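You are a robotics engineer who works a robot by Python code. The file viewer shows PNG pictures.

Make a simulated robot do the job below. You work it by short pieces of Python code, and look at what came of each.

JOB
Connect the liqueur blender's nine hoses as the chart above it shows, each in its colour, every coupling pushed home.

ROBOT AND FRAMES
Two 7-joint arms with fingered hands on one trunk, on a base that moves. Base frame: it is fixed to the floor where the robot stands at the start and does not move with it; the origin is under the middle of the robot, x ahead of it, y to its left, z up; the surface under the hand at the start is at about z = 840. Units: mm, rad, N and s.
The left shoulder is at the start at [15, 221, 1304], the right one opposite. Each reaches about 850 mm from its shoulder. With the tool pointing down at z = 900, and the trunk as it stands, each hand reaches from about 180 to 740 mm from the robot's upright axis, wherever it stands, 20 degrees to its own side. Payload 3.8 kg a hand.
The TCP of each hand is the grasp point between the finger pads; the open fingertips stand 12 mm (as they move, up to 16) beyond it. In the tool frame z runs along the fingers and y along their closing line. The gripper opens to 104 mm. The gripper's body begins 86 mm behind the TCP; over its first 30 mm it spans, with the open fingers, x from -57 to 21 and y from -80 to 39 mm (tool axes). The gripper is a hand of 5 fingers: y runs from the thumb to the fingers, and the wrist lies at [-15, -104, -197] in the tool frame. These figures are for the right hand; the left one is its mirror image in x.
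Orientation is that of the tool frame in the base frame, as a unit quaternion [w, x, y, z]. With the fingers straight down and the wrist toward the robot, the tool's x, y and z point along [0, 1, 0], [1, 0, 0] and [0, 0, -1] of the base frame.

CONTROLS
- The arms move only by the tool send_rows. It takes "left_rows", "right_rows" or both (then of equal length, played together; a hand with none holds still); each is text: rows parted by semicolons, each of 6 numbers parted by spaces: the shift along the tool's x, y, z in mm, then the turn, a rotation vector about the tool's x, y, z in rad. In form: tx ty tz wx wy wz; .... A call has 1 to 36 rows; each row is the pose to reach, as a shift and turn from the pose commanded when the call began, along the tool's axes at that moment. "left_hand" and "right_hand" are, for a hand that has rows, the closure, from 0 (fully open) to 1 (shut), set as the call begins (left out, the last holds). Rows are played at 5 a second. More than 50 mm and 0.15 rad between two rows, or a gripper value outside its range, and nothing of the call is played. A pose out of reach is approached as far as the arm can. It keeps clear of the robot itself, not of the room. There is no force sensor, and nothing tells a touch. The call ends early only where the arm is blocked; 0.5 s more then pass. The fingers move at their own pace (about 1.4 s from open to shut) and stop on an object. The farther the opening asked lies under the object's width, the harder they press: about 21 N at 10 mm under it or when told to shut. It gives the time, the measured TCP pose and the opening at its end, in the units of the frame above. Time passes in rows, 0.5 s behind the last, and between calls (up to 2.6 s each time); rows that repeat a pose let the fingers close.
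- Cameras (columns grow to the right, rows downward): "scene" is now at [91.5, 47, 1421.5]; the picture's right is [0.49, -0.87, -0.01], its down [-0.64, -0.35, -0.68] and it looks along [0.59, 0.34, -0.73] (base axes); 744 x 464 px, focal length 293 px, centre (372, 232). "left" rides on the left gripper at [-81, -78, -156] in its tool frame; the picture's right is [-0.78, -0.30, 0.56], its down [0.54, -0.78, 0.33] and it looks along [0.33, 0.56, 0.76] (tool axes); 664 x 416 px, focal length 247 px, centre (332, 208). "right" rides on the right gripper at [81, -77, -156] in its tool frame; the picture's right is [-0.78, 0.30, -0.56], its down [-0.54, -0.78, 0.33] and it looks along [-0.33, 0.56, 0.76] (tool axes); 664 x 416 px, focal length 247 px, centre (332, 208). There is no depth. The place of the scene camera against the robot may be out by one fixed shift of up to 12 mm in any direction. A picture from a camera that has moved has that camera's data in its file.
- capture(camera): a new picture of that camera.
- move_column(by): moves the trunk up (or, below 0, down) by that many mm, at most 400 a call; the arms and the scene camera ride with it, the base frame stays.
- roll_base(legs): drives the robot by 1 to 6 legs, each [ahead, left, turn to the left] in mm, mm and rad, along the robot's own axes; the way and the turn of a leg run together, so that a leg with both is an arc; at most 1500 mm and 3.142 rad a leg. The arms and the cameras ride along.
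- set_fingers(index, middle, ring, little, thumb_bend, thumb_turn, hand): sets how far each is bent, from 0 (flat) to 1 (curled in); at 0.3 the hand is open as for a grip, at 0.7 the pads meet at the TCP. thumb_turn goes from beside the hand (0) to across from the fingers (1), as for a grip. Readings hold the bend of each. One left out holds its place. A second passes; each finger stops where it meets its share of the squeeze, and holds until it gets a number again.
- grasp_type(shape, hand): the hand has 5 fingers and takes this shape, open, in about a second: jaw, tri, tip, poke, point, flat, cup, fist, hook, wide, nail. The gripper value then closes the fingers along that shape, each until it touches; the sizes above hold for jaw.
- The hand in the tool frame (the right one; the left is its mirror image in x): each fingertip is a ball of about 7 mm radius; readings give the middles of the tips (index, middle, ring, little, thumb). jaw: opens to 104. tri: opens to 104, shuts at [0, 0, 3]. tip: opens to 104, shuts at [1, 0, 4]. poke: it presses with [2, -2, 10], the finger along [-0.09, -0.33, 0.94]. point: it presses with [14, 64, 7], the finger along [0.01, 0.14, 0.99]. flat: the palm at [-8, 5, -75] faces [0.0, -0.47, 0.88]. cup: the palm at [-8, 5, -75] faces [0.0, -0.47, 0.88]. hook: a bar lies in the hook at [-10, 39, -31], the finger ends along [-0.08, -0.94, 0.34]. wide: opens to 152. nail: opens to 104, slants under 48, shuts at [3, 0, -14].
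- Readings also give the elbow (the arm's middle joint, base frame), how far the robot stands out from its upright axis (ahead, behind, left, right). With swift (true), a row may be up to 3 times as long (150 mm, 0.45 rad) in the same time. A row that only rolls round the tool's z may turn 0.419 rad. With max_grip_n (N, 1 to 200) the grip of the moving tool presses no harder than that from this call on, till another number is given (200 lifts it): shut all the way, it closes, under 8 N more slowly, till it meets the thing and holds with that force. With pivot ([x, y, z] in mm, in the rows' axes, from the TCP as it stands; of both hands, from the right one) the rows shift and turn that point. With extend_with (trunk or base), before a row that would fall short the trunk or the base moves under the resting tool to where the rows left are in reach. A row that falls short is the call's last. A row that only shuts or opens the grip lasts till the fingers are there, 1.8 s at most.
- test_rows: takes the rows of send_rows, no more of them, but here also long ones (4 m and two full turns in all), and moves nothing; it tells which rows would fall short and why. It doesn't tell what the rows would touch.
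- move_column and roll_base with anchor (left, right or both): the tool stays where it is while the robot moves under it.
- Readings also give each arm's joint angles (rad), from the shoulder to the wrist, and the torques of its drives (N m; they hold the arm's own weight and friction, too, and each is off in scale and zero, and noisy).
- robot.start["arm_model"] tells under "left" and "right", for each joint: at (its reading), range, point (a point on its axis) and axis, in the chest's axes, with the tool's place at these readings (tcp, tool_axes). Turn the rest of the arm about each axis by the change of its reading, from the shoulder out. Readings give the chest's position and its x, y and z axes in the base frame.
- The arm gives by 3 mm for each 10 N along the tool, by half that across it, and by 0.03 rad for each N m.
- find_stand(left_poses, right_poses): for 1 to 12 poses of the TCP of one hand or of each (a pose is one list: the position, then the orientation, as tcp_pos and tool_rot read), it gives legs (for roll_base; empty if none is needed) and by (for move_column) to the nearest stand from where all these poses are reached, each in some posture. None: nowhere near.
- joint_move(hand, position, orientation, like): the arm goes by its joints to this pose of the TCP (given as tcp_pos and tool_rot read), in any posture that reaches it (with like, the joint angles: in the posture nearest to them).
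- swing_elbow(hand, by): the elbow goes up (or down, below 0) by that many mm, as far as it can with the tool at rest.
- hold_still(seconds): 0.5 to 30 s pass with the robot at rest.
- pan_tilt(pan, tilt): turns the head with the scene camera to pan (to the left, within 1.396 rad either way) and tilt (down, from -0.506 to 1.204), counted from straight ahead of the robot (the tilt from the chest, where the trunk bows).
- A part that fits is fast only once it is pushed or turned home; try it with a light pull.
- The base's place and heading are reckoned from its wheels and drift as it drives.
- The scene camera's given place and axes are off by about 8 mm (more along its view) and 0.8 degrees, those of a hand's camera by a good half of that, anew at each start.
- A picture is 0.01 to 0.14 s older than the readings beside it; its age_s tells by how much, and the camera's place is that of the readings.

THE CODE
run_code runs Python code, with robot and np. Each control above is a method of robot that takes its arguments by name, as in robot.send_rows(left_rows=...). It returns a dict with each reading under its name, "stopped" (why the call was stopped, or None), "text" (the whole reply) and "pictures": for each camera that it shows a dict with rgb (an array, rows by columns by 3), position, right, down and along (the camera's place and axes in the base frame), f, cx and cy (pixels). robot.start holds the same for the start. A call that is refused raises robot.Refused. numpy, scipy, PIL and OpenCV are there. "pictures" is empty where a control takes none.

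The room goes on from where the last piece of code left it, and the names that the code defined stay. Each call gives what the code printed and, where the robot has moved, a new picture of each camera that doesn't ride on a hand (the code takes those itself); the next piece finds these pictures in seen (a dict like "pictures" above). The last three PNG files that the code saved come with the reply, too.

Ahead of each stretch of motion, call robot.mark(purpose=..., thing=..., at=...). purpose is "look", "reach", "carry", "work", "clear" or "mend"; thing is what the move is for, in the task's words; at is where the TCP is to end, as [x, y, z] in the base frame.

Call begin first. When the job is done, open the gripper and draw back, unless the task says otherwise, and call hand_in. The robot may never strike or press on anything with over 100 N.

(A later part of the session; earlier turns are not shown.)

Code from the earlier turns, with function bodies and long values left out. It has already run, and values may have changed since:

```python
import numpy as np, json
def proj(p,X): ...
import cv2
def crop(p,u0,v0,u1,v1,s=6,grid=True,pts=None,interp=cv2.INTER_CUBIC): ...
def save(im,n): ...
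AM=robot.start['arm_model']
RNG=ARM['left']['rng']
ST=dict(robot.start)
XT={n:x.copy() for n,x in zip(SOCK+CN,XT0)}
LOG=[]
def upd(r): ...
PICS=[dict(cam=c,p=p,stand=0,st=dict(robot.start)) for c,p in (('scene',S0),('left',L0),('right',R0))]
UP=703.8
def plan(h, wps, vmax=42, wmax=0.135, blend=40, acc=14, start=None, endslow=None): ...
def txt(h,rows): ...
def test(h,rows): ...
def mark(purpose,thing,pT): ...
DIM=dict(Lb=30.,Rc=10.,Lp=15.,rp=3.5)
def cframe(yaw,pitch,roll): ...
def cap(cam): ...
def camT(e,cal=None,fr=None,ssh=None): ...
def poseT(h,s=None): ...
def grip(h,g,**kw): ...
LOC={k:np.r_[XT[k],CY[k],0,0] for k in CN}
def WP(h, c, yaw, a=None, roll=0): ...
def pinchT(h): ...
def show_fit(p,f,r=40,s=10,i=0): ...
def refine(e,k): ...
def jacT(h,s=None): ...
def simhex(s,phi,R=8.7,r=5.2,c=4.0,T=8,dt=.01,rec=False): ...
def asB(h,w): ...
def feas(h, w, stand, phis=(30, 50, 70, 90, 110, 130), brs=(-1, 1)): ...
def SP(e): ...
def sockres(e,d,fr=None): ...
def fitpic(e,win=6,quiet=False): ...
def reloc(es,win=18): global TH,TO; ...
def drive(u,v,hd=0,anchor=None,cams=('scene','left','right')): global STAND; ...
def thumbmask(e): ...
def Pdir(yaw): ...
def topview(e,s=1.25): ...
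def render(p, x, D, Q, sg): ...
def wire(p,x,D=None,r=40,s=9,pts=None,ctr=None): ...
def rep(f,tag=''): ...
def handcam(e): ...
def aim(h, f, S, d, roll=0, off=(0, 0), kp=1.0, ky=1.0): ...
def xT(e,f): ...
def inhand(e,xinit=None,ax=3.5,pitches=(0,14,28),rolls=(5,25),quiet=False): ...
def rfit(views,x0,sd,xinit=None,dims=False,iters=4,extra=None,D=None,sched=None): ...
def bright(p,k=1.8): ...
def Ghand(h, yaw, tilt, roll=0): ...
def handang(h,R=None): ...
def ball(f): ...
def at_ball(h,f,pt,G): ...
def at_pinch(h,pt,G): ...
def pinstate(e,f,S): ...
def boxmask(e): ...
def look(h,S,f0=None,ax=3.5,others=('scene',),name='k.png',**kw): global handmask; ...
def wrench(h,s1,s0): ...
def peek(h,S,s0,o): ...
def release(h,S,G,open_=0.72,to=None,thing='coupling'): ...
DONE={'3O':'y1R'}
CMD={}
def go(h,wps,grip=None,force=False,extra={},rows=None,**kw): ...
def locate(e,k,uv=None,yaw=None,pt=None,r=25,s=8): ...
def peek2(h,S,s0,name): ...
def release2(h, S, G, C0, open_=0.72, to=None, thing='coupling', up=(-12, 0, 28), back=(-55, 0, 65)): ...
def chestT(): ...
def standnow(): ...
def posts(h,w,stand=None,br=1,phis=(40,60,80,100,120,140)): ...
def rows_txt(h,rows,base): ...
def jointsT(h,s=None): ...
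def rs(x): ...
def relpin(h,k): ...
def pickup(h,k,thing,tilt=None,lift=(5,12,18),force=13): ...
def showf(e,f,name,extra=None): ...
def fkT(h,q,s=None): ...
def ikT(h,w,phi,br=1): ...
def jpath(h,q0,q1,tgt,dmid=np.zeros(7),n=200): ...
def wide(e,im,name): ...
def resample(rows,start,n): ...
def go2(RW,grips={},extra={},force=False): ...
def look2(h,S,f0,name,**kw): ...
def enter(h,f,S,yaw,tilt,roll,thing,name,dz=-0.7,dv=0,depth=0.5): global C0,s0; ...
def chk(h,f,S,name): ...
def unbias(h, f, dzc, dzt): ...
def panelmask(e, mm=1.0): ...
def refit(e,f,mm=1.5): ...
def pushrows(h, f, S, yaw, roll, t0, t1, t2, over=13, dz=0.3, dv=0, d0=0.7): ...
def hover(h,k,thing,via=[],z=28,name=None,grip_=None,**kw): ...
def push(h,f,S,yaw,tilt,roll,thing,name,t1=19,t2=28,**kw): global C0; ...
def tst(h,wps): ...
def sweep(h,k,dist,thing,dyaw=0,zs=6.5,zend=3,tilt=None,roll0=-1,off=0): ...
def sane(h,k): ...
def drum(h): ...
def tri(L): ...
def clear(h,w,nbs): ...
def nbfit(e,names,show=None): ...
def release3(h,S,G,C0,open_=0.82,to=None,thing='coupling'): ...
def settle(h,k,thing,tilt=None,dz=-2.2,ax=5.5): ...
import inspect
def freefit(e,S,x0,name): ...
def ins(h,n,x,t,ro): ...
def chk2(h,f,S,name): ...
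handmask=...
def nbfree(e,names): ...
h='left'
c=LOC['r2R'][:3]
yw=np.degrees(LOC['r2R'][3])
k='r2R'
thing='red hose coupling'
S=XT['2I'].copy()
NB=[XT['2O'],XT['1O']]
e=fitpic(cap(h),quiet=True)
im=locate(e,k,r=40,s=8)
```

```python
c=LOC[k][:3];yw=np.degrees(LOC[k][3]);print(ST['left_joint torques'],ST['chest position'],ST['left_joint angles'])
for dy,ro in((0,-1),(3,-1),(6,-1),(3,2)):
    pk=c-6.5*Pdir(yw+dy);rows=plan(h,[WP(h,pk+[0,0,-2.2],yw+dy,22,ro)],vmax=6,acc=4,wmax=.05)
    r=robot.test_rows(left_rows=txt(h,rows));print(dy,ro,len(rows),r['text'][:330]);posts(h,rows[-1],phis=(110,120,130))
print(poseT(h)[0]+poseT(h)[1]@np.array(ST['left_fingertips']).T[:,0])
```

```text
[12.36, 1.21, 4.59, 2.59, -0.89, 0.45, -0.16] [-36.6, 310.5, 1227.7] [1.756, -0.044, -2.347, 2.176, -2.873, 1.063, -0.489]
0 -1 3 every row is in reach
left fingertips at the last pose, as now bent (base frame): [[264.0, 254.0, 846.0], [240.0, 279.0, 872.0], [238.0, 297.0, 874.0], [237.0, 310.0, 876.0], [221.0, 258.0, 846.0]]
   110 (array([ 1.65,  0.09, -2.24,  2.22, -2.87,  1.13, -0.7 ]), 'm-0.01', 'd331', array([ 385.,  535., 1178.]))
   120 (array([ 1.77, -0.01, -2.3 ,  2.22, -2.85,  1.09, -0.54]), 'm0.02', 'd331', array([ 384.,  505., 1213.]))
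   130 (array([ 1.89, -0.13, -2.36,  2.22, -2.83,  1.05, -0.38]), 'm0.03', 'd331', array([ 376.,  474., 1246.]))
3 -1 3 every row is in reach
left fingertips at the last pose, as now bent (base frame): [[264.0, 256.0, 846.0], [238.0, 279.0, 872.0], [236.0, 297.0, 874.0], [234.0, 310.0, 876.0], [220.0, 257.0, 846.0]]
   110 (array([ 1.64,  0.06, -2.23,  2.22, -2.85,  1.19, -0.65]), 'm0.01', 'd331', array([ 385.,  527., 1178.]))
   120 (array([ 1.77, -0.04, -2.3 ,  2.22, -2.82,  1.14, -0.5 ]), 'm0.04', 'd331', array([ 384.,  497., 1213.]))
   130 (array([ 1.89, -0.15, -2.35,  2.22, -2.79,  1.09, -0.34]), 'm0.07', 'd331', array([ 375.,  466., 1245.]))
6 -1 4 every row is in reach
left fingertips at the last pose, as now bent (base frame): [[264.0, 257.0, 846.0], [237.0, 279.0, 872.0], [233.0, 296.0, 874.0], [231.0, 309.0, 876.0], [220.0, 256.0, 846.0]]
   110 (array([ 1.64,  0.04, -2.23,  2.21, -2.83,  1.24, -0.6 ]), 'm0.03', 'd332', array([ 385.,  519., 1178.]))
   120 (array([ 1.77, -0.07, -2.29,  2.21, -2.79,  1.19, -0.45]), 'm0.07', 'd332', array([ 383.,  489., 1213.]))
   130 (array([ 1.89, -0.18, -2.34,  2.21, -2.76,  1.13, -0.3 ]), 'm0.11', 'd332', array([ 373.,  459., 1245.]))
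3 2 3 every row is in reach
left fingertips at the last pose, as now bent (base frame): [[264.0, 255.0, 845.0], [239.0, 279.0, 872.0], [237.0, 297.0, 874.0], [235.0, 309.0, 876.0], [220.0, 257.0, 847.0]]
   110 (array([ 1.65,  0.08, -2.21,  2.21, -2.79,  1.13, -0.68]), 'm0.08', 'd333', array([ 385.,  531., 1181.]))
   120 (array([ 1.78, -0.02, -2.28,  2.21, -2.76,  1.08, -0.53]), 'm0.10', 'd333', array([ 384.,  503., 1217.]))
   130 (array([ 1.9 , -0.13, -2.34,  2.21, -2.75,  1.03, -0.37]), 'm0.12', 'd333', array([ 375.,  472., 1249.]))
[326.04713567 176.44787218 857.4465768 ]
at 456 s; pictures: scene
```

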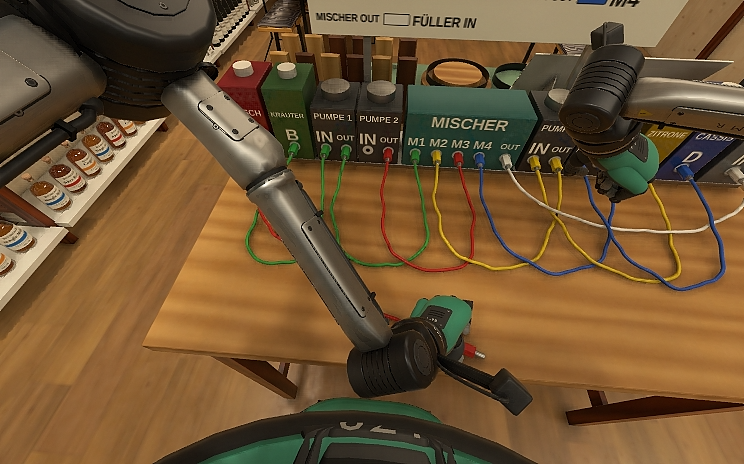

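```python
pk=c-6.5*Pdir(yw+2);mark('reach',thing,pk)
r=go(h,[WP(h,pk+[0,0,-2.2],yw+2,22,-0.3)],vmax=6,acc=4,wmax=.05);print(r['text'][:200]);relpin(h,k)
d=LOC[k][:3]-pinchT(h)
if abs(d@Pdir(yw+90))<3.2 and d[2]>-1.6:
    e,f=pickup(h,k,thing); showf(e,f,'r2R_pick.png')
else: print('not centred')
```

```text
left 3 rows; err [ 0.8 -0.5  1.7] [ 0.15 -0.07  0.21] sum [-20.3  23.2  19.8] width 29.5 q [ 1.8  -0.13 -2.39  2.16 -2.85  1.06 -0.38] elbow [ 373.  469. 1248.]
clock: 457.5
left_tcp_pos: [242.1, 252.7, 833.9]
left_tool_rot: [0.133, 0.708, 0.68, -0.135]
left_width: 29.5
left_shape: nail
left_bend: [0.7, 0.93, 0.95, 0.96, 0.5, 1.0]
left_fingertips: [[-2.3, 22.
coupling from pinch: ahead 6.3 left -0.7 up 0.5; yaw diff -2.2
width 17.0 tips [-3.0, 13.6, -12.8] [-3.1, -18.2, -14.8] [0.73, 0.93, 0.95, 0.96, 0.5, 1.0]
left 3 rows; err [ 0.2 -0.  -1.9] [-0.01 -0.12 -0.01] sum [-20.1  23.2  17.9] width 14.8 q [ 1.77 -0.03 -2.31  2.2  -2.82  1.09 -0.51] elbow [ 379.  498. 1242.]
 lifted: width 14.8 [-2.6, 13.2, -13.4] [-3.2, -15.8, -15.0]
   starts: [(11.4, -3, 8), (11.4, -3, 8), (11.5, -3, 8), (11.5, -3, 8), (15.1, -3, 52), (15.1, -3, 52)]
hand tip [34.8  0.  -1.7] [ 4.9  0.2 -0.2] ypr [-0.3 -2.8  8.4] sd [0.1 0.2 0.3] [0.4 0.7 0.5] rms [11.5]
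at 459 s; pictures: scene, r2R_pick.png
```

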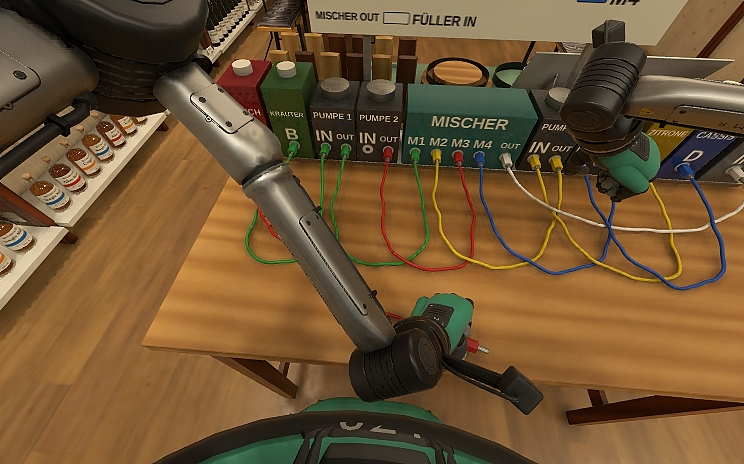

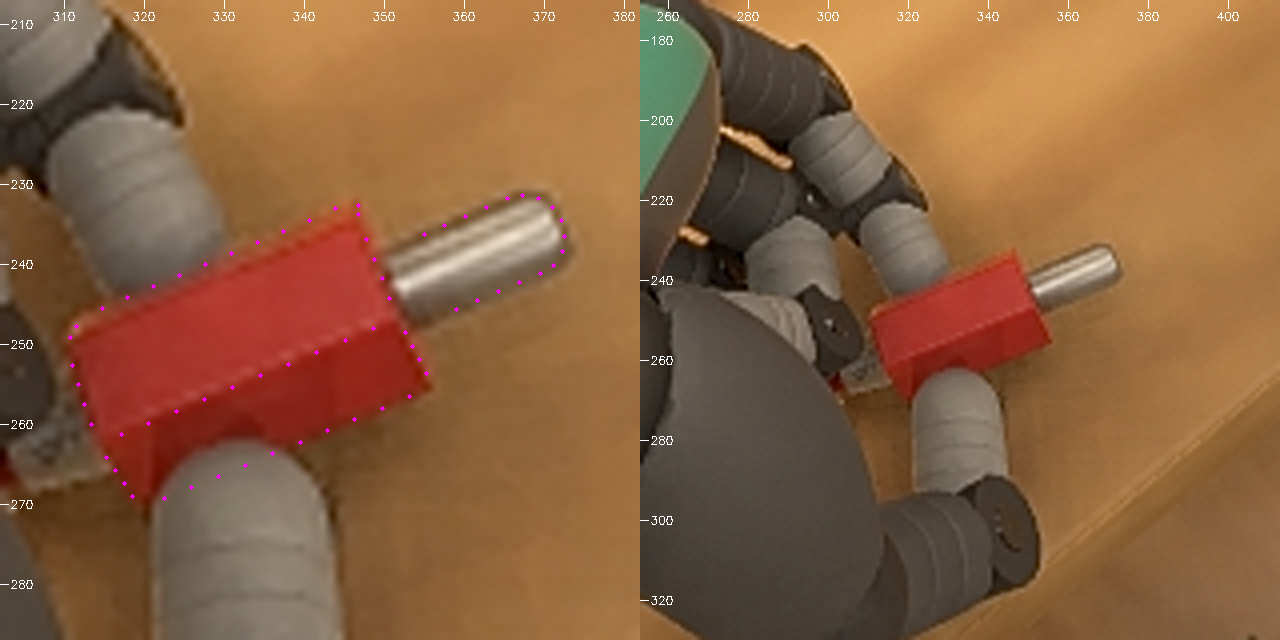

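```python
grip(h,1.0,max_grip_n=15);e=cap(h);f=inhand(e,f['x'],pitches=(-7,3),rolls=(5,25));print(ST['chest position'])
f['x'][4]=0;thing='red hose coupling to PUMPE 2 IN';ROLL=6;G=Ghand(h,0,14,ROLL)
sn=standnow();print(feas(h,ins(h,'2I',-5,22,6),(sn[0],sn[1],sn[2],ST['chest position'][2]),phis=(70,90,110,130),brs=(1,)))
wps=[WP(h,np.array([345,205,905.]),-92,22,0),WP(h,np.array([480,305,955.]),-38,19,2),at_ball(h,f,S+[-70,-8,25],Ghand(h,-4,15,ROLL)),at_ball(h,f,S+[-37,0,2.5],G)]
ok=test(h,plan(h,wps+[at_pinch(h,S+[-20,0,1],Ghand(h,0,17,ROLL)),at_pinch(h,S+[-2,0,2],Ghand(h,0,22,ROLL))],blend=20));print(ok)
if ok[0]:
    mark('carry',thing,S+[-68,0,0])
    go(h,wps,vmax=32,acc=10,blend=35,endslow=(10,6))
    f=look2(h,S,f,'r2R_look.png');print(ST['chest position'])
```

```text
width 12.4 tips [-2.7, 12.5, -13.4] [-3.2, -15.8, -15.0] [0.74, 1.0, 1.0, 1.0, 0.5, 1.0]
   starts: [(11.5, -2, 12), (11.5, -2, 12), (11.5, -2, 12), (11.5, -2, 12), (11.5, -2, 12)]
hand tip [35.  -0.3 -2.1] [ 5.   0.2 -1. ] ypr [-0.9 -2.1 11.7] sd [0.1 0.2 0.4] [0.4 0.7 0.5] rms [11.6] 
[-37.3, 309.8, 1223.3]
{1: 'm0.32 phi90 q2=-0.08 d604'}
(True, 'every row is in reach')
left 19 rows; err [-1.6 -0.4 -0.3] [ 0.01  0.27 -0.08] sum [-21.7  22.8  17.6] width 11.0 q [ 1.49  0.08 -1.84  1.04 -2.02  1.62 -0.44] elbow [ 377.  521. 1173.]
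  left sockets ['2I'] rms 0.01 dp [-0.1 -1.   0.1] [ 0.5 -0.1 -0.2]
hand tip [35.2 -0.1  0.2] [ 5.2  1.  -1. ] ypr [-2.2  2.2 11.5] sd [0.1 0.2 0.4] [0.3 0.6 0.8] rms [12.9] 
  tip-socket [-34.4   0.1   3. ] pin yaw,pitch [-2.1  1.2] pinch-socket [-69.5   0.2   3.6] hand [-0.1 13.8  6. ]
[-37.9, 309.6, 1228.2]
at 464 s; pictures: scene, r2R_look.png
```

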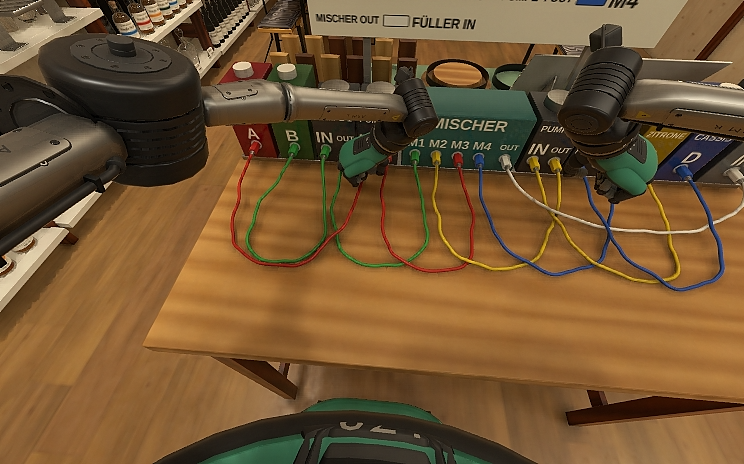

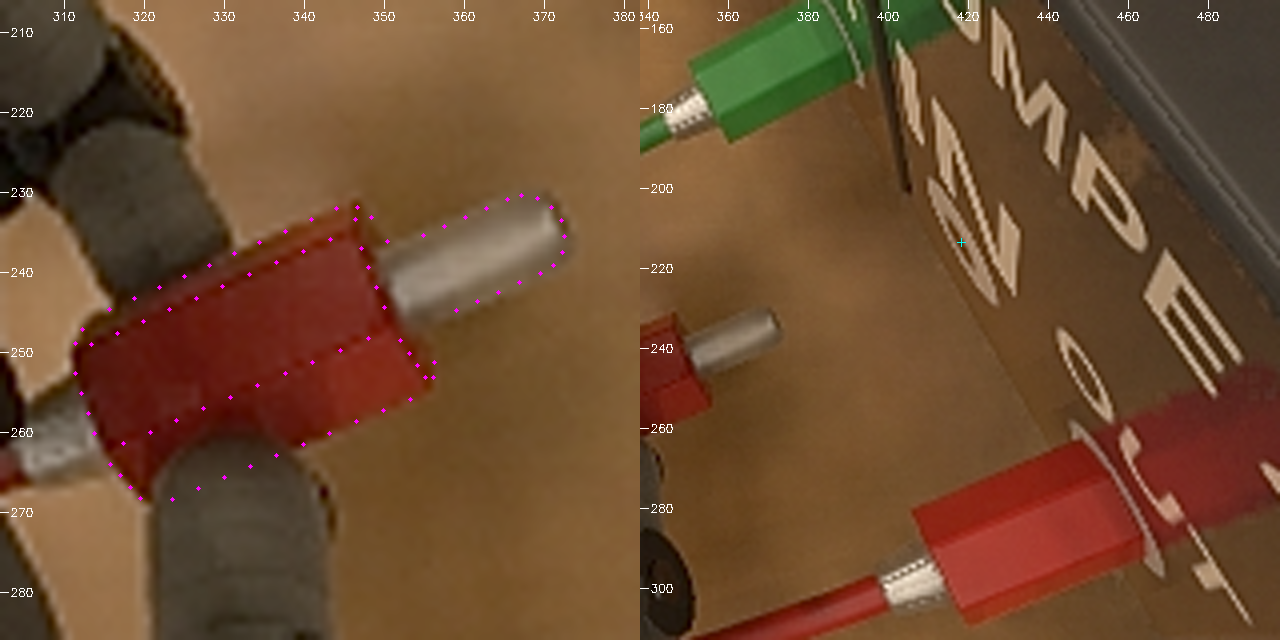

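```python
e0=f['e'];nbfit(e0,['2O','1O']);nbfree(e0,['2O','1O'])
s0=dict(ST);G=Ghand(h,1.5,14,ROLL);mark('carry',thing,S+[-40,0,0])
go(h,[at_ball(h,f,S+[-20,-0.2,1.2],G),at_ball(h,f,S+[-7.5,-0.2,0.7],G)],vmax=8,acc=4,blend=4)
e,d=chk2(h,f,S,'r2R_near.png');nbfit(e,['2O','1O']);print(ST['chest position'])
```

```text
2O offset [ 0.1 -0.1  0. ] roll 14.0 [10.7]
1O offset [-0.2 -0.  -0. ] roll 23.0 [9.8]
  2O offset [ 0.2 -0.2  2.1] ypr [-0.   0.4 14.7] [10.5] 0
  1O offset [-0.2 -0.3  0.6] ypr [ 0.7  0.7 22.6] [9.3] 0
left 6 rows; err [1.5 1.2 0.2] [-0.03 -0.25  0.18] sum [-20.2  24.   17.8] width 11.0 q [ 1.46 -0.03 -1.8   0.78 -2.05  1.59 -0.55] elbow [ 374.  491. 1166.]
  tip-socket [-2.6  1.3  1. ] pin yaw,pitch [-0.4  1.7] pinch-socket [-37.7   0.4   1.3] hand [ 1.6 14.2  6. ]
[ 0.9  0.9 -1.7] [-3.7, 12.7, -13.4] [-3.4, -14.3, -15.1]
2O offset [0.3 0.4 0. ] roll 15.0 [12.1]
1O offset [ 0.2 -0.2 -0. ] roll 22.0 [11.9]
[-36.0, 310.9, 1224.5]
at 466 s; pictures: scene, r2R_near.png
```

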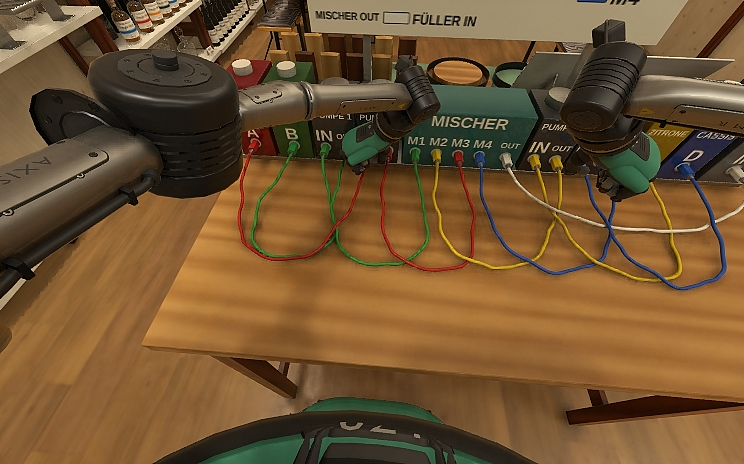

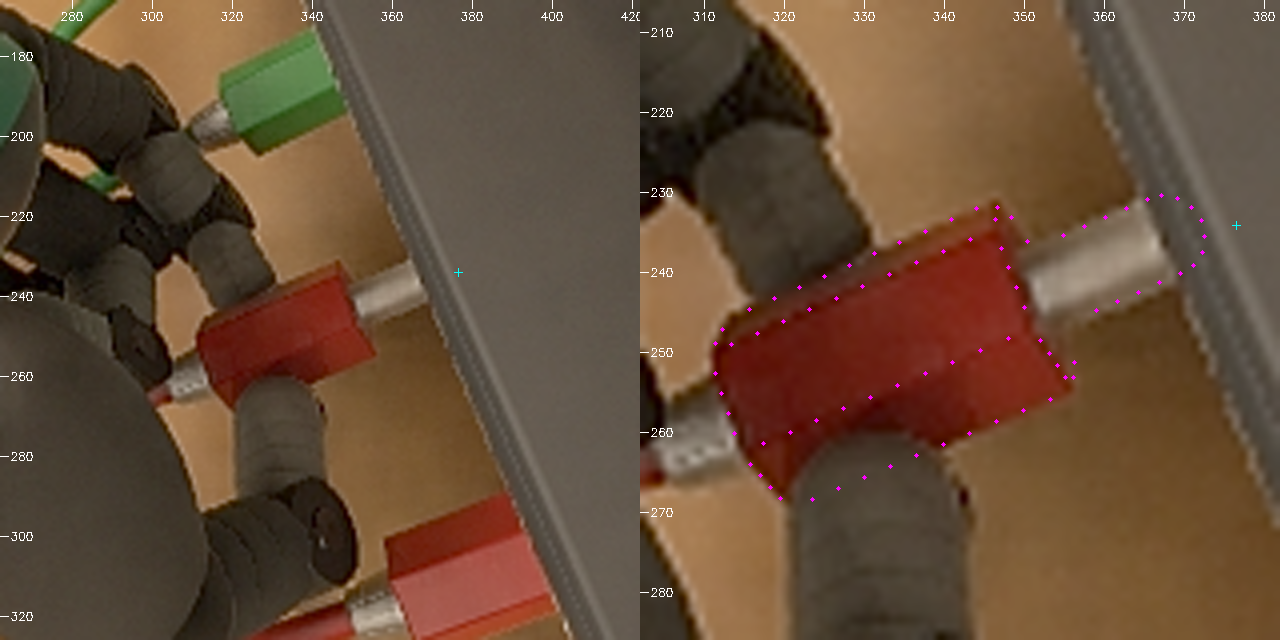

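```python
s0=dict(ST);mark('work',thing,S+[-31,0,0])
go(h,None,rows=[at_ball(h,f,S+[x,-0.5,0.6],G) for x in(-5.3,-2.5,0,1.3)])
e,d=chk2(h,f,S,'r2R_enter.png');print(ST['chest position'])
```

```text
left 4 rows; err [-0.9 -2.3 -0.8] [-0.01 -0.16  0.07] sum [-21.1  21.7  17. ] width 11.1 q [ 1.42 -0.08 -1.74  0.68 -2.11  1.58 -0.6 ] elbow [ 367.  476. 1158.]
  tip-socket [ 3.8 -1.9  0.6] pin yaw,pitch [-0.5  1.6] pinch-socket [-31.3  -2.7   1. ] hand [ 1.5 14.2  6. ]
[ 1.9 -1.9  1.8] [-3.7, 12.7, -13.4] [-3.4, -14.3, -15.1]
[-37.8, 309.4, 1226.3]
at 467 s; pictures: scene, r2R_enter.png
```

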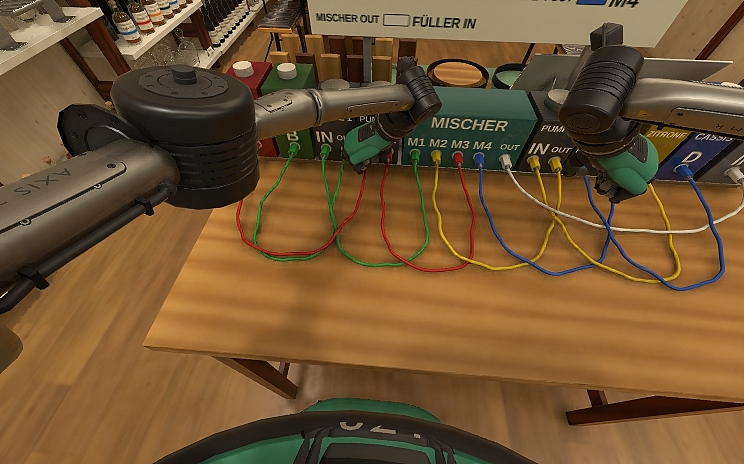

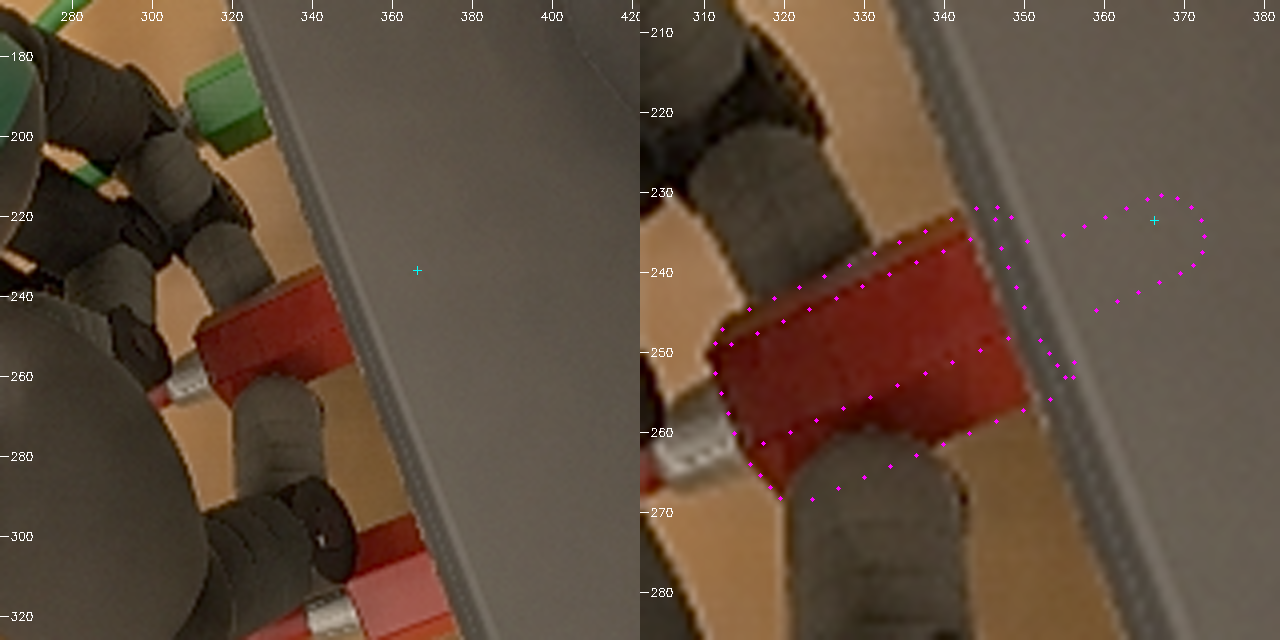

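```python
C0=CMD[h].copy();mark('work',thing,S+[-15,0,0]);dp0=f['e']['dp'].copy()
rows=[at_pinch(h,S+np.array(x),Ghand(h,1.5,t,ROLL)) for x,t in (((-29,-1.3,1.4),14),((-26,-1.0,2.0),14.5),((-22.5,-1.0,2.5),16),((-18.5,-1.0,2.9),17.5),((-14,-1.2,3.1),19),((-9.5,-1.3,3.2),20),((-6,-1.4,3.2),21),((-4.5,-1.4,3.2),22))]
r=go(h,None,rows=rows,grip=1.0,extra=dict(max_grip_n=200))
e=cap(h);e['dp']=dp0.copy();print('pinch',(pinchT(h)-S).round(1),handang(h).round(1),wrench(h,ST,s0),ST[h+'_fingertips'][0],ST[h+'_fingertips'][4],ST['chest position'])
p=camT(e);save(crop(bright(p,1.5),245,165,395,330,6,pts=proj(p,np.array([X_-[d_,0,0] for X_ in [S]+NB for d_ in(0,28)]))),'r2R_push.png')
try:nbfit(e,['2I'],'r2R_push_fit.png')
except Exception as ex:print('fit failed')
```

```text
left 8 rows; err [-11.5  -1.2   0.8] [-0.03  0.37 -0.05] sum [-32.6  20.5  17.8] width 9.2 q [ 1.4  -0.09 -1.72  0.65 -2.22  1.52 -0.53] elbow [ 364.  471. 1153.]
pinch [-15.8  -1.8   4.4] [ 1.5 21.6  6. ] [29.8 -3.4  3.3] [-4.5, 12.7, -13.6] [3.3, -11.7, -16.8] [-43.6, 308.5, 1228.6]
2I offset [-3.2  1.7  0. ] roll 14.0 [16.7]
at 469 s; pictures: scene, r2R_push.png, r2R_push_fit.png
```

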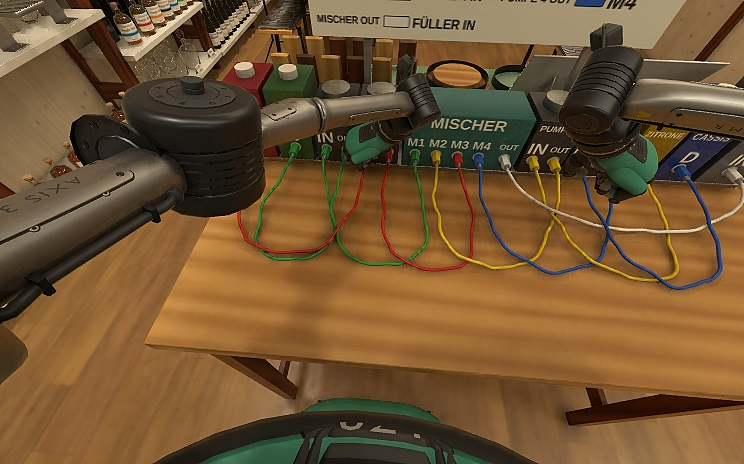

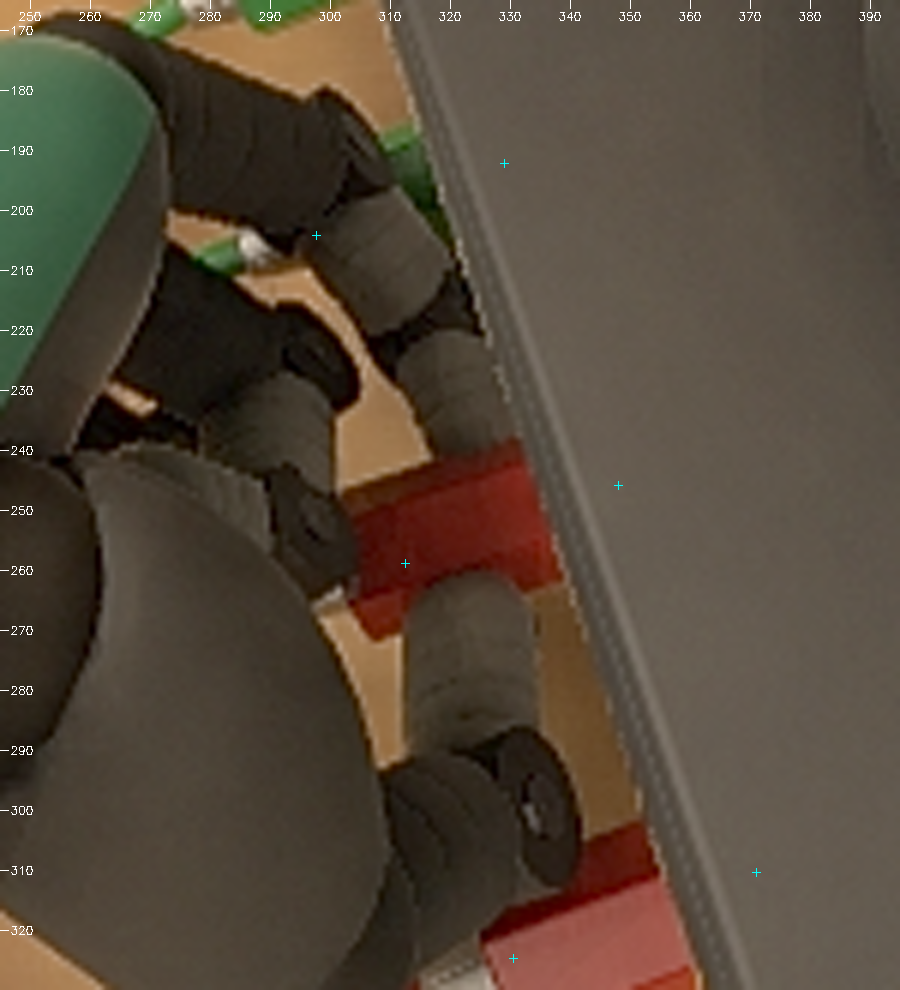

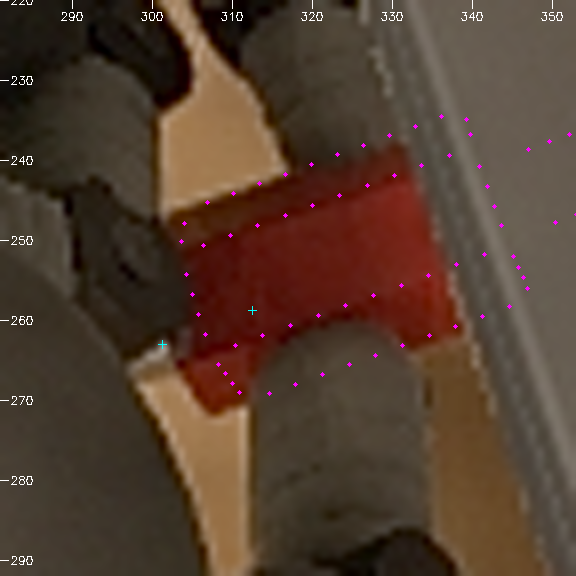

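```python
p=camT(e);m=handmask(e)|boxmask(e)
mm=m.astype(np.uint8);cv2.circle(mm,(296,255),11,1,-1);m=mm>0;C=[]
D=dict(DIM);D['Lp']=0.5
for x_ in(-18,-20):
 for yw_ in(-7,-2):
  for pt in(-6,0,5):
    for rl in(14,24):
        R_=cframe(*np.radians([yw_,pt,rl]));x0=np.r_[S+x_*R_[:,0],np.radians([yw_,pt,rl])]
        try:C.append(rfit([(p,m,h)],x0,np.array([3,2,2,.12,.12,1]),iters=4,D=D))
        except Exception as ex:pass
C=[g for g in C if len(g['rms'])];C.sort(key=lambda g:g['rms'][0])
for g in C[:8]:
    x=g['x'];a=cframe(*x[3:])[:,0];print(round(g['rms'][0],1),(x[:3]-S).round(1),np.degrees(x[3:]).round(1),'mouth',(x[:3]+a*(UP-x[0])/a[0]-S).round(1))
try:nbfit(e,['2O'])
except Exception: pass
save(wire(bright(p,1.7),C[0]['x'],None,36,10,pts=proj(p,S),ctr=proj(p,S-[20,0,0])),'r2R_bind.png');print(clear(h,poseT(h),NB))
```

```text
15.4 [-19.8  -0.    3.9] [-0.7 -5.  12.9] mouth [ 0.  -0.3  2.1]
15.4 [-19.8  -0.    3.8] [-0.8 -4.8 13. ] mouth [ 0.  -0.3  2.1]
15.4 [-19.8  -0.    3.9] [-0.8 -5.  12.8] mouth [ 0.  -0.3  2.1]
15.4 [-19.7   0.    3.7] [-0.8 -4.9 12.8] mouth [ 0.  -0.3  2. ]
15.5 [-19.8   0.    3.7] [-0.9 -4.7 12.9] mouth [ 0.  -0.3  2. ]
15.5 [-19.8   0.    3.7] [-0.8 -5.  12.9] mouth [ 0.  -0.2  1.9]
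15.5 [-19.8   0.    3.7] [-0.8 -5.  12.9] mouth [ 0.  -0.2  1.9]
15.5 [-19.6  -0.1   3.9] [-0.9 -4.9 12.8] mouth [ 0.  -0.4  2.2]
2O offset [-0.6 -0.8 -0. ] roll 14.0 [21.]
(np.float64(-0.8), np.float64(1.6))
at 469 s; pictures: r2R_bind.png
```

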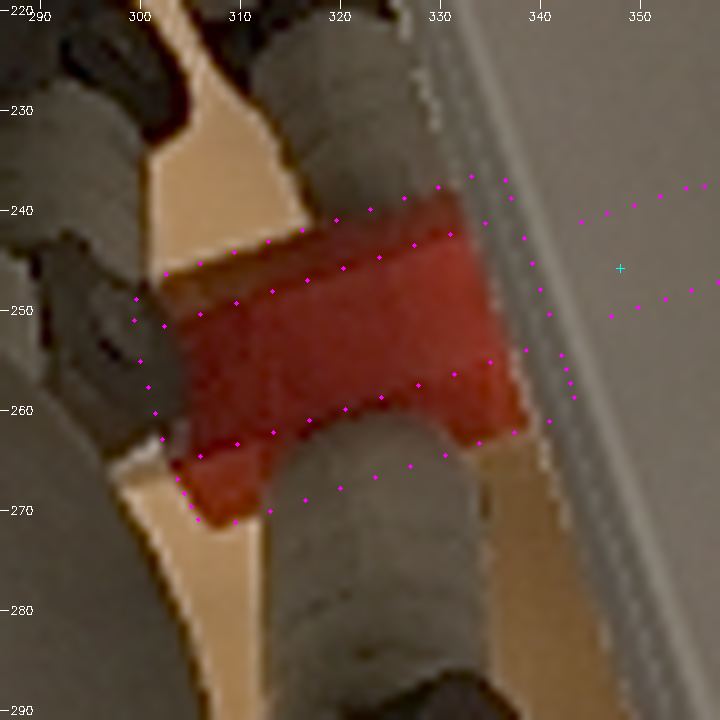

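```python
pc=pinchT(h);mark('mend',thing,S+[-11,-1,2])
rows=[at_pinch(h,pc+np.array(x),Ghand(h,1.5,t,ro)) for x,t,ro in (((-1.5,0,-1.3),23,6.3),((-1.5,0,-2.6),25,6.7),((0,0,-3.3),27,7),((2,0,-3.3),28,7))]
r=go(h,None,rows=rows)
e=cap(h);e['dp']=dp0.copy();print('pinch',(pinchT(h)-S).round(1),handang(h).round(1),wrench(h,ST,s0),ST[h+'_fingertips'][0],ST[h+'_fingertips'][4],ST['chest position'])
p=camT(e);save(crop(bright(p,1.5),245,165,395,330,6,pts=proj(p,np.array([X_-[d_,0,0] for X_ in [S]+NB for d_ in(0,28)]))),'r2R_push2.png')
def bindfit(e,S,name):
    p=camT(e);mm=(handmask(e)|boxmask(e)|panelmask(e,2)).astype(np.uint8);cv2.circle(mm,(296,255),11,1,-1);m=mm>0;C=[];D=dict(DIM);D['Lp']=0.5
    for x_ in(-14,-17,-20):
      for pt in(-5,2):
        for rl in(14,24):
            R_=cframe(*np.radians([-1,pt,rl]));x0=np.r_[S+x_*R_[:,0],np.radians([-1,pt,rl])]
            try:C.append(rfit([(p,m,e['cam'])],x0,np.array([3,2,2,.12,.12,1]),iters=4,D=D))
            except Exception as ex:pass
    C=[g for g in C if len(g['rms'])];C.sort(key=lambda g:g['rms'][0])
    for g in C[:5]:
        x=g['x'];print(round(g['rms'][0],1),(x[:3]-S).round(1),np.degrees(x[3:]).round(1))
    save(wire(bright(p,1.7),C[0]['x'],None,36,10,pts=proj(p,S),ctr=proj(p,S-[20,0,0])),name)
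bindfit(e,S,'r2R_bind2.png')
```

```text
left 4 rows; err [ 4.  -0.3  3.4] [0.2  0.1  0.14] sum [-28.6  20.2  21.2] width 8.2 q [ 1.39 -0.03 -1.72  0.79 -2.32  1.51 -0.39] elbow [ 368.  491. 1145.]
pinch [-10.   -1.5   4.5] [ 1.7 28.   6.8] [20.2 -2.6 -4.6] [-3.1, 13.2, -11.5] [3.1, -12.0, -16.5] [-40.1, 309.3, 1226.5]
14.7 [-21.4   0.8   1.1] [ 0.3 -5.5 11.7]
14.7 [-21.3   0.8   1.1] [ 0.3 -5.4 11.7]
17.4 [-15.1   0.2   2.2] [-1.9  0.6 11.3]
17.4 [-15.    0.2   2.1] [-2.   0.7 11.2]
17.4 [-15.1   0.2   2.2] [-1.2 -1.9 11.1]
at 471 s; pictures: scene, r2R_push2.png, r2R_bind2.png
```

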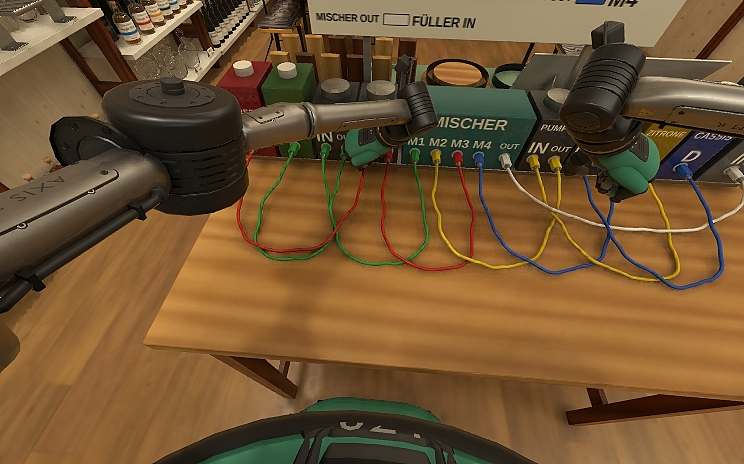

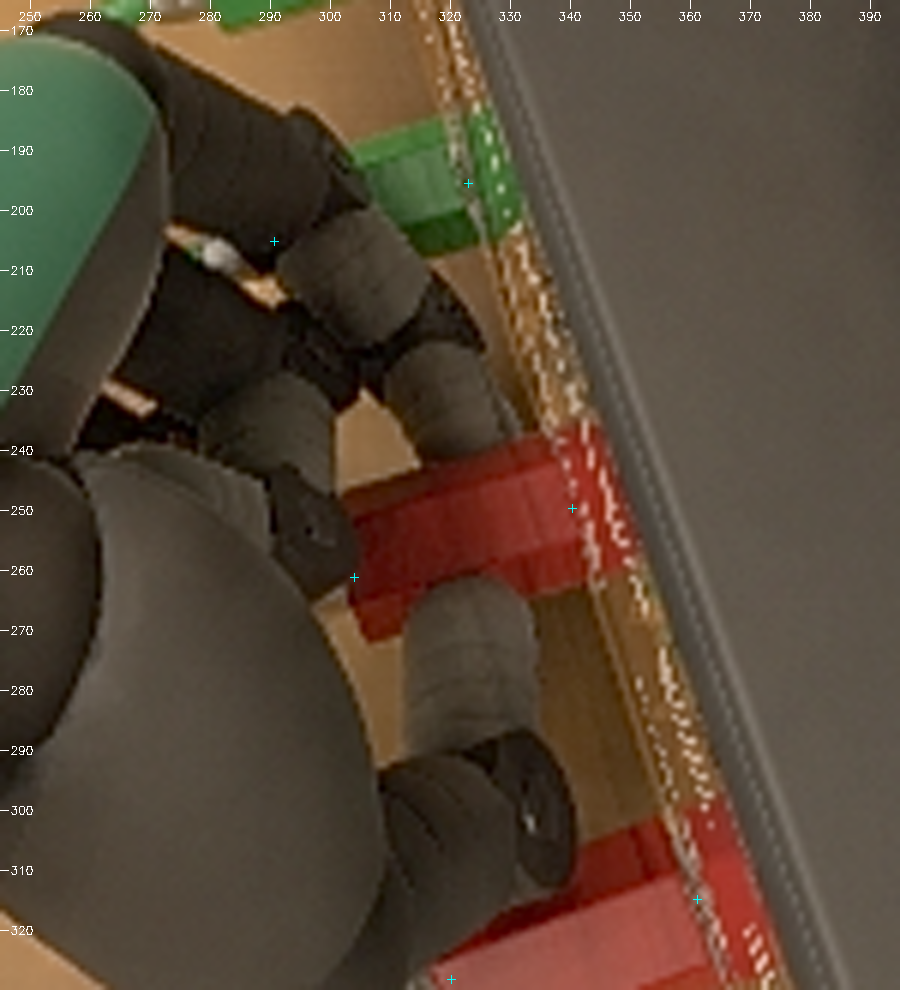

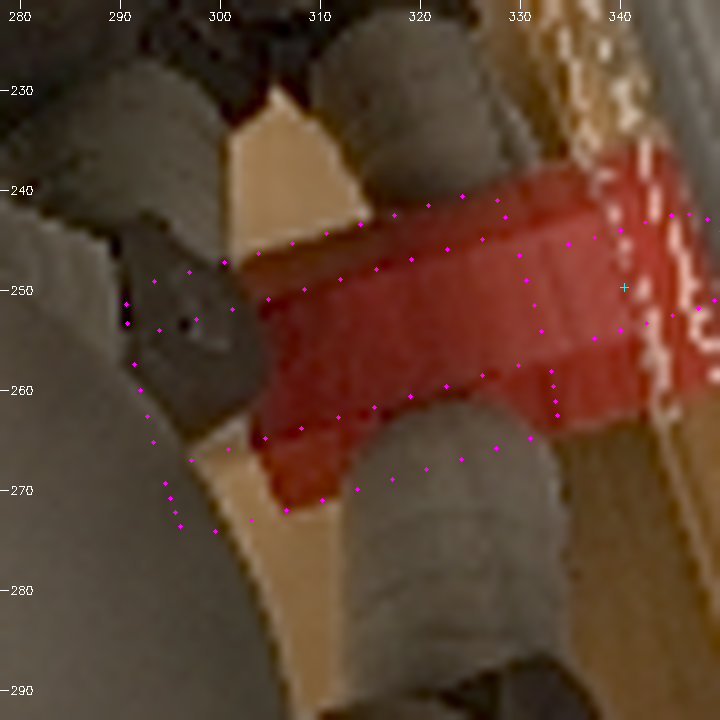

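```python
DONE['2I']='r2R'
release3(h,S,Ghand(h,1.5,28,7),C0,open_=0.82,to=[WP(h,np.array([570,385,985.]),0,22,2)],thing='red hose coupling')
e=cap(h);e['dp']=dp0.copy()
for n in ['2O','2I','1O','1I','B','A']:
    try:nbfit(e,[n])
    except Exception as ex:print(n,'not seen')
save(cv2.resize(bright(e['p'],1.3)['rgb'],None,fx=2,fy=2,interpolation=2),'left_final.png')
er=cap('right');er['dp']=np.zeros(6)
for n in ['MO','3I','3O','4I','4O','C','D']:
    try:nbfit(er,[n])
    except Exception as ex:print(n,'not seen')
save(cv2.resize(bright(er['p'],1.3)['rgb'],None,fx=2,fy=2,interpolation=2),'right_final.png')
```

```text
left 14 rows; err [ 7.8  1.9 -3. ] [-0.33 -0.27 -0.23] sum [-20.8  22.1  18.2] width 19.3 q [ 1.66  0.31 -1.82  1.63 -2.04  1.86 -0.14] elbow [ 372.  589. 1223.]
2O offset [ 0.3 -0.1  0. ] roll 15.0 [10.9]
2I offset [1.1 0.8 0. ] roll 14.0 [11.5]
1O offset [0.1 1.4 0. ] roll 21.0 [13.2]
1I offset [ 0.9  0.9 -0. ] roll 4.0 [12.4]
B offset [0.9 1.4 0. ] roll 24.0 [10.9]
A offset [0.8 2.1 0. ] roll 73.0 [10.]
MO offset [0.6 0.6 0. ] roll 40.0 [10.1]
3I offset [1.3 1.  0. ] roll 58.0 [9.9]
3O offset [0.6 1.9 0. ] roll 28.0 [14.]
4I offset [1.4 0.5 0. ] roll 38.0 [9.8]
4O offset [1.  0.3 0. ] roll 33.0 [10.2]
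C offset [1.3 0.8 0. ] roll 32.0 [13.1]
D offset [2.2 0.3 0. ] roll -18.0 [11.9]
at 474 s; pictures: scene, left_final.png, right_final.png
```

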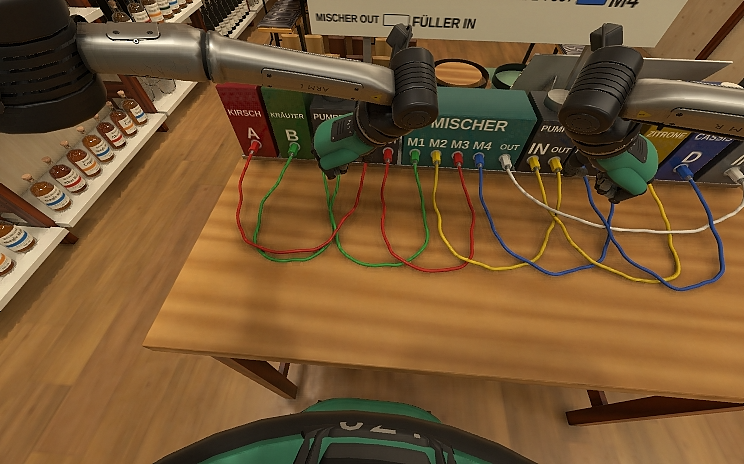

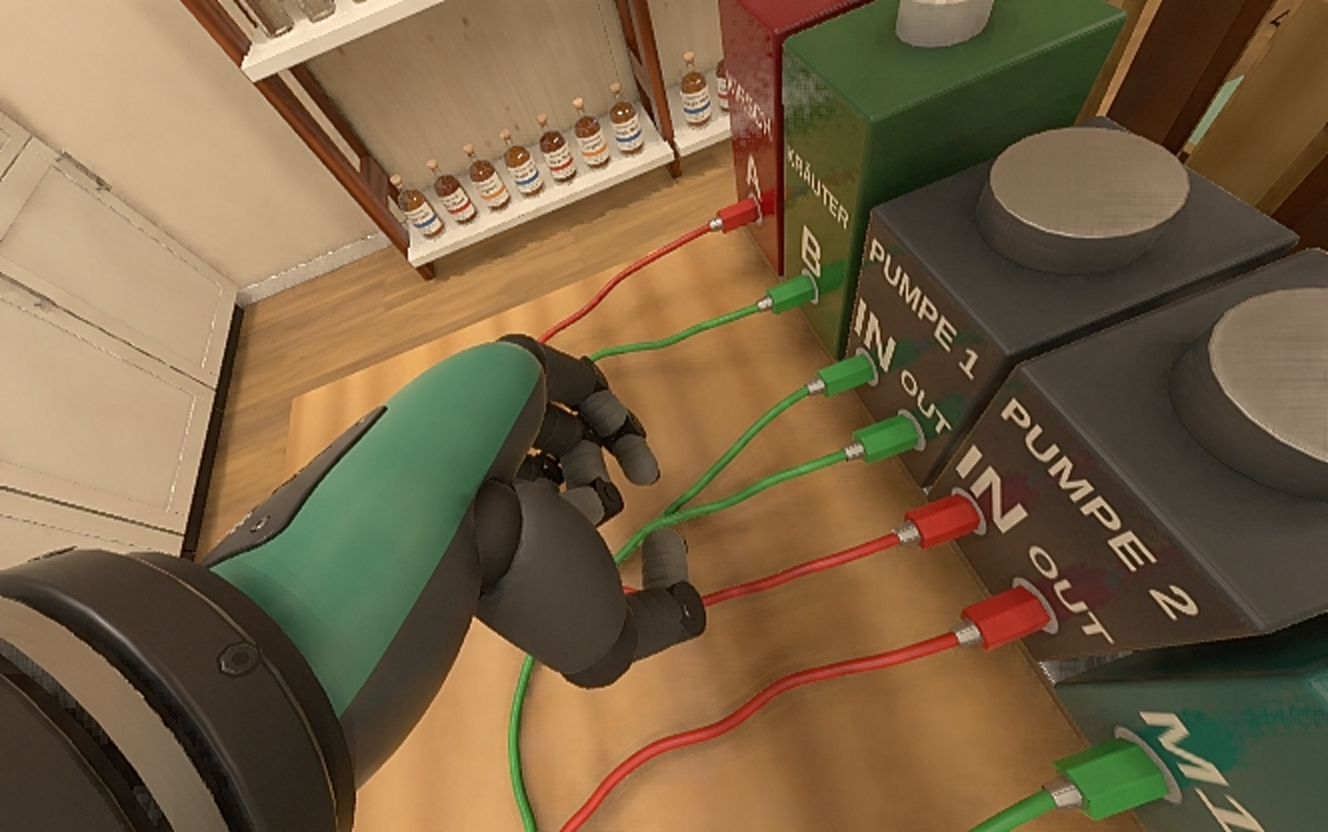

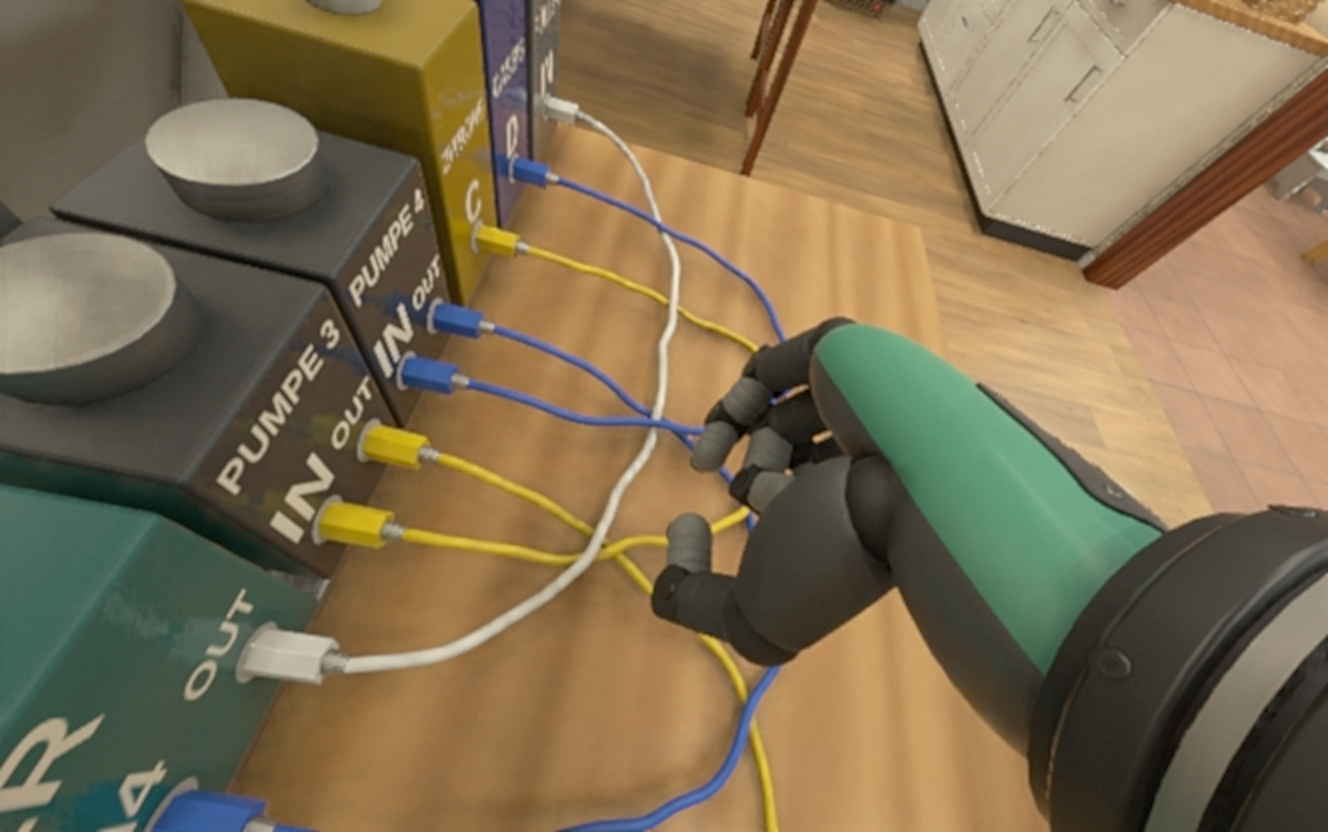

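```python
tl=np.array([450,640,1040.]);tr=np.array([450,-110,1040.])
RW={'left':plan('left',[WP('left',tl,30,20,0)],vmax=34,acc=10),'right':plan('right',[WP('right',tr,-30,20,0)],vmax=30,acc=8)}
mark('clear','hoses',tl)
go2(RW,grips={'left':0.0,'right':0.0})
es=cap('scene');p=camT(es)
save(np.concatenate([crop(bright(p,1.3),215,95,535,185,5,grid=False),crop(bright(p,1.3),424,110,744,200,5,grid=False)],0),'final_panel.png')
# the chart, from the pictures already taken
best=[]
for x in PICS:
    if x['cam']=='scene':
        q=proj(camT(x),np.array([[790,130,1250.]]))[0];best.append((abs(q[1]-180)+abs(q[0]-372)*.3,x))
x=min(best,key=lambda t:t[0])[1];print(x['st']['clock'],x['st']['head pan, tilt']);save(cv2.resize(x['p']['rgb'],None,fx=2,fy=2,interpolation=2),'chart_again.png')
print(DONE,len(DONE),ST['left_width'],ST['right_width'])
```

```text
left 12 rows; err [-0.8 -0.1 -0.8] [-0.03  0.06 -0.05] sum [-21.6  22.   17.4] width 101.6 q [ 2.12  1.04 -2.16  2.16 -1.77  1.96  0.08]
right 12 rows; err [-0.8  1.   1.5] [-0.11 -0.08 -0.13] sum [-11.5 -11.2   3.7] width 99.7 q [ 1.84  1.34 -1.84  2.14 -2.06  2.03 -0.23]
0.0 [0.511, 0.808]
{'3O': 'y1R', 'M1': 'g1R', 'M4': 'b1L', '4O': 'b1R', '3I': 'y2L', 'C': 'y2R', 'M3': 'r1R', '2O': 'r1L', 'M2': 'y1L', '1O': 'g1L', 'MO': 'wL', 'F': 'wR', 'B': 'g2L', '1I': 'g2R', 'D': 'b2R', '4I': 'b2L', 'A': 'r2L', '2I': 'r2R'} 18 101.6 99.7
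at 477 s; pictures: scene, final_panel.png, chart_again.png
```

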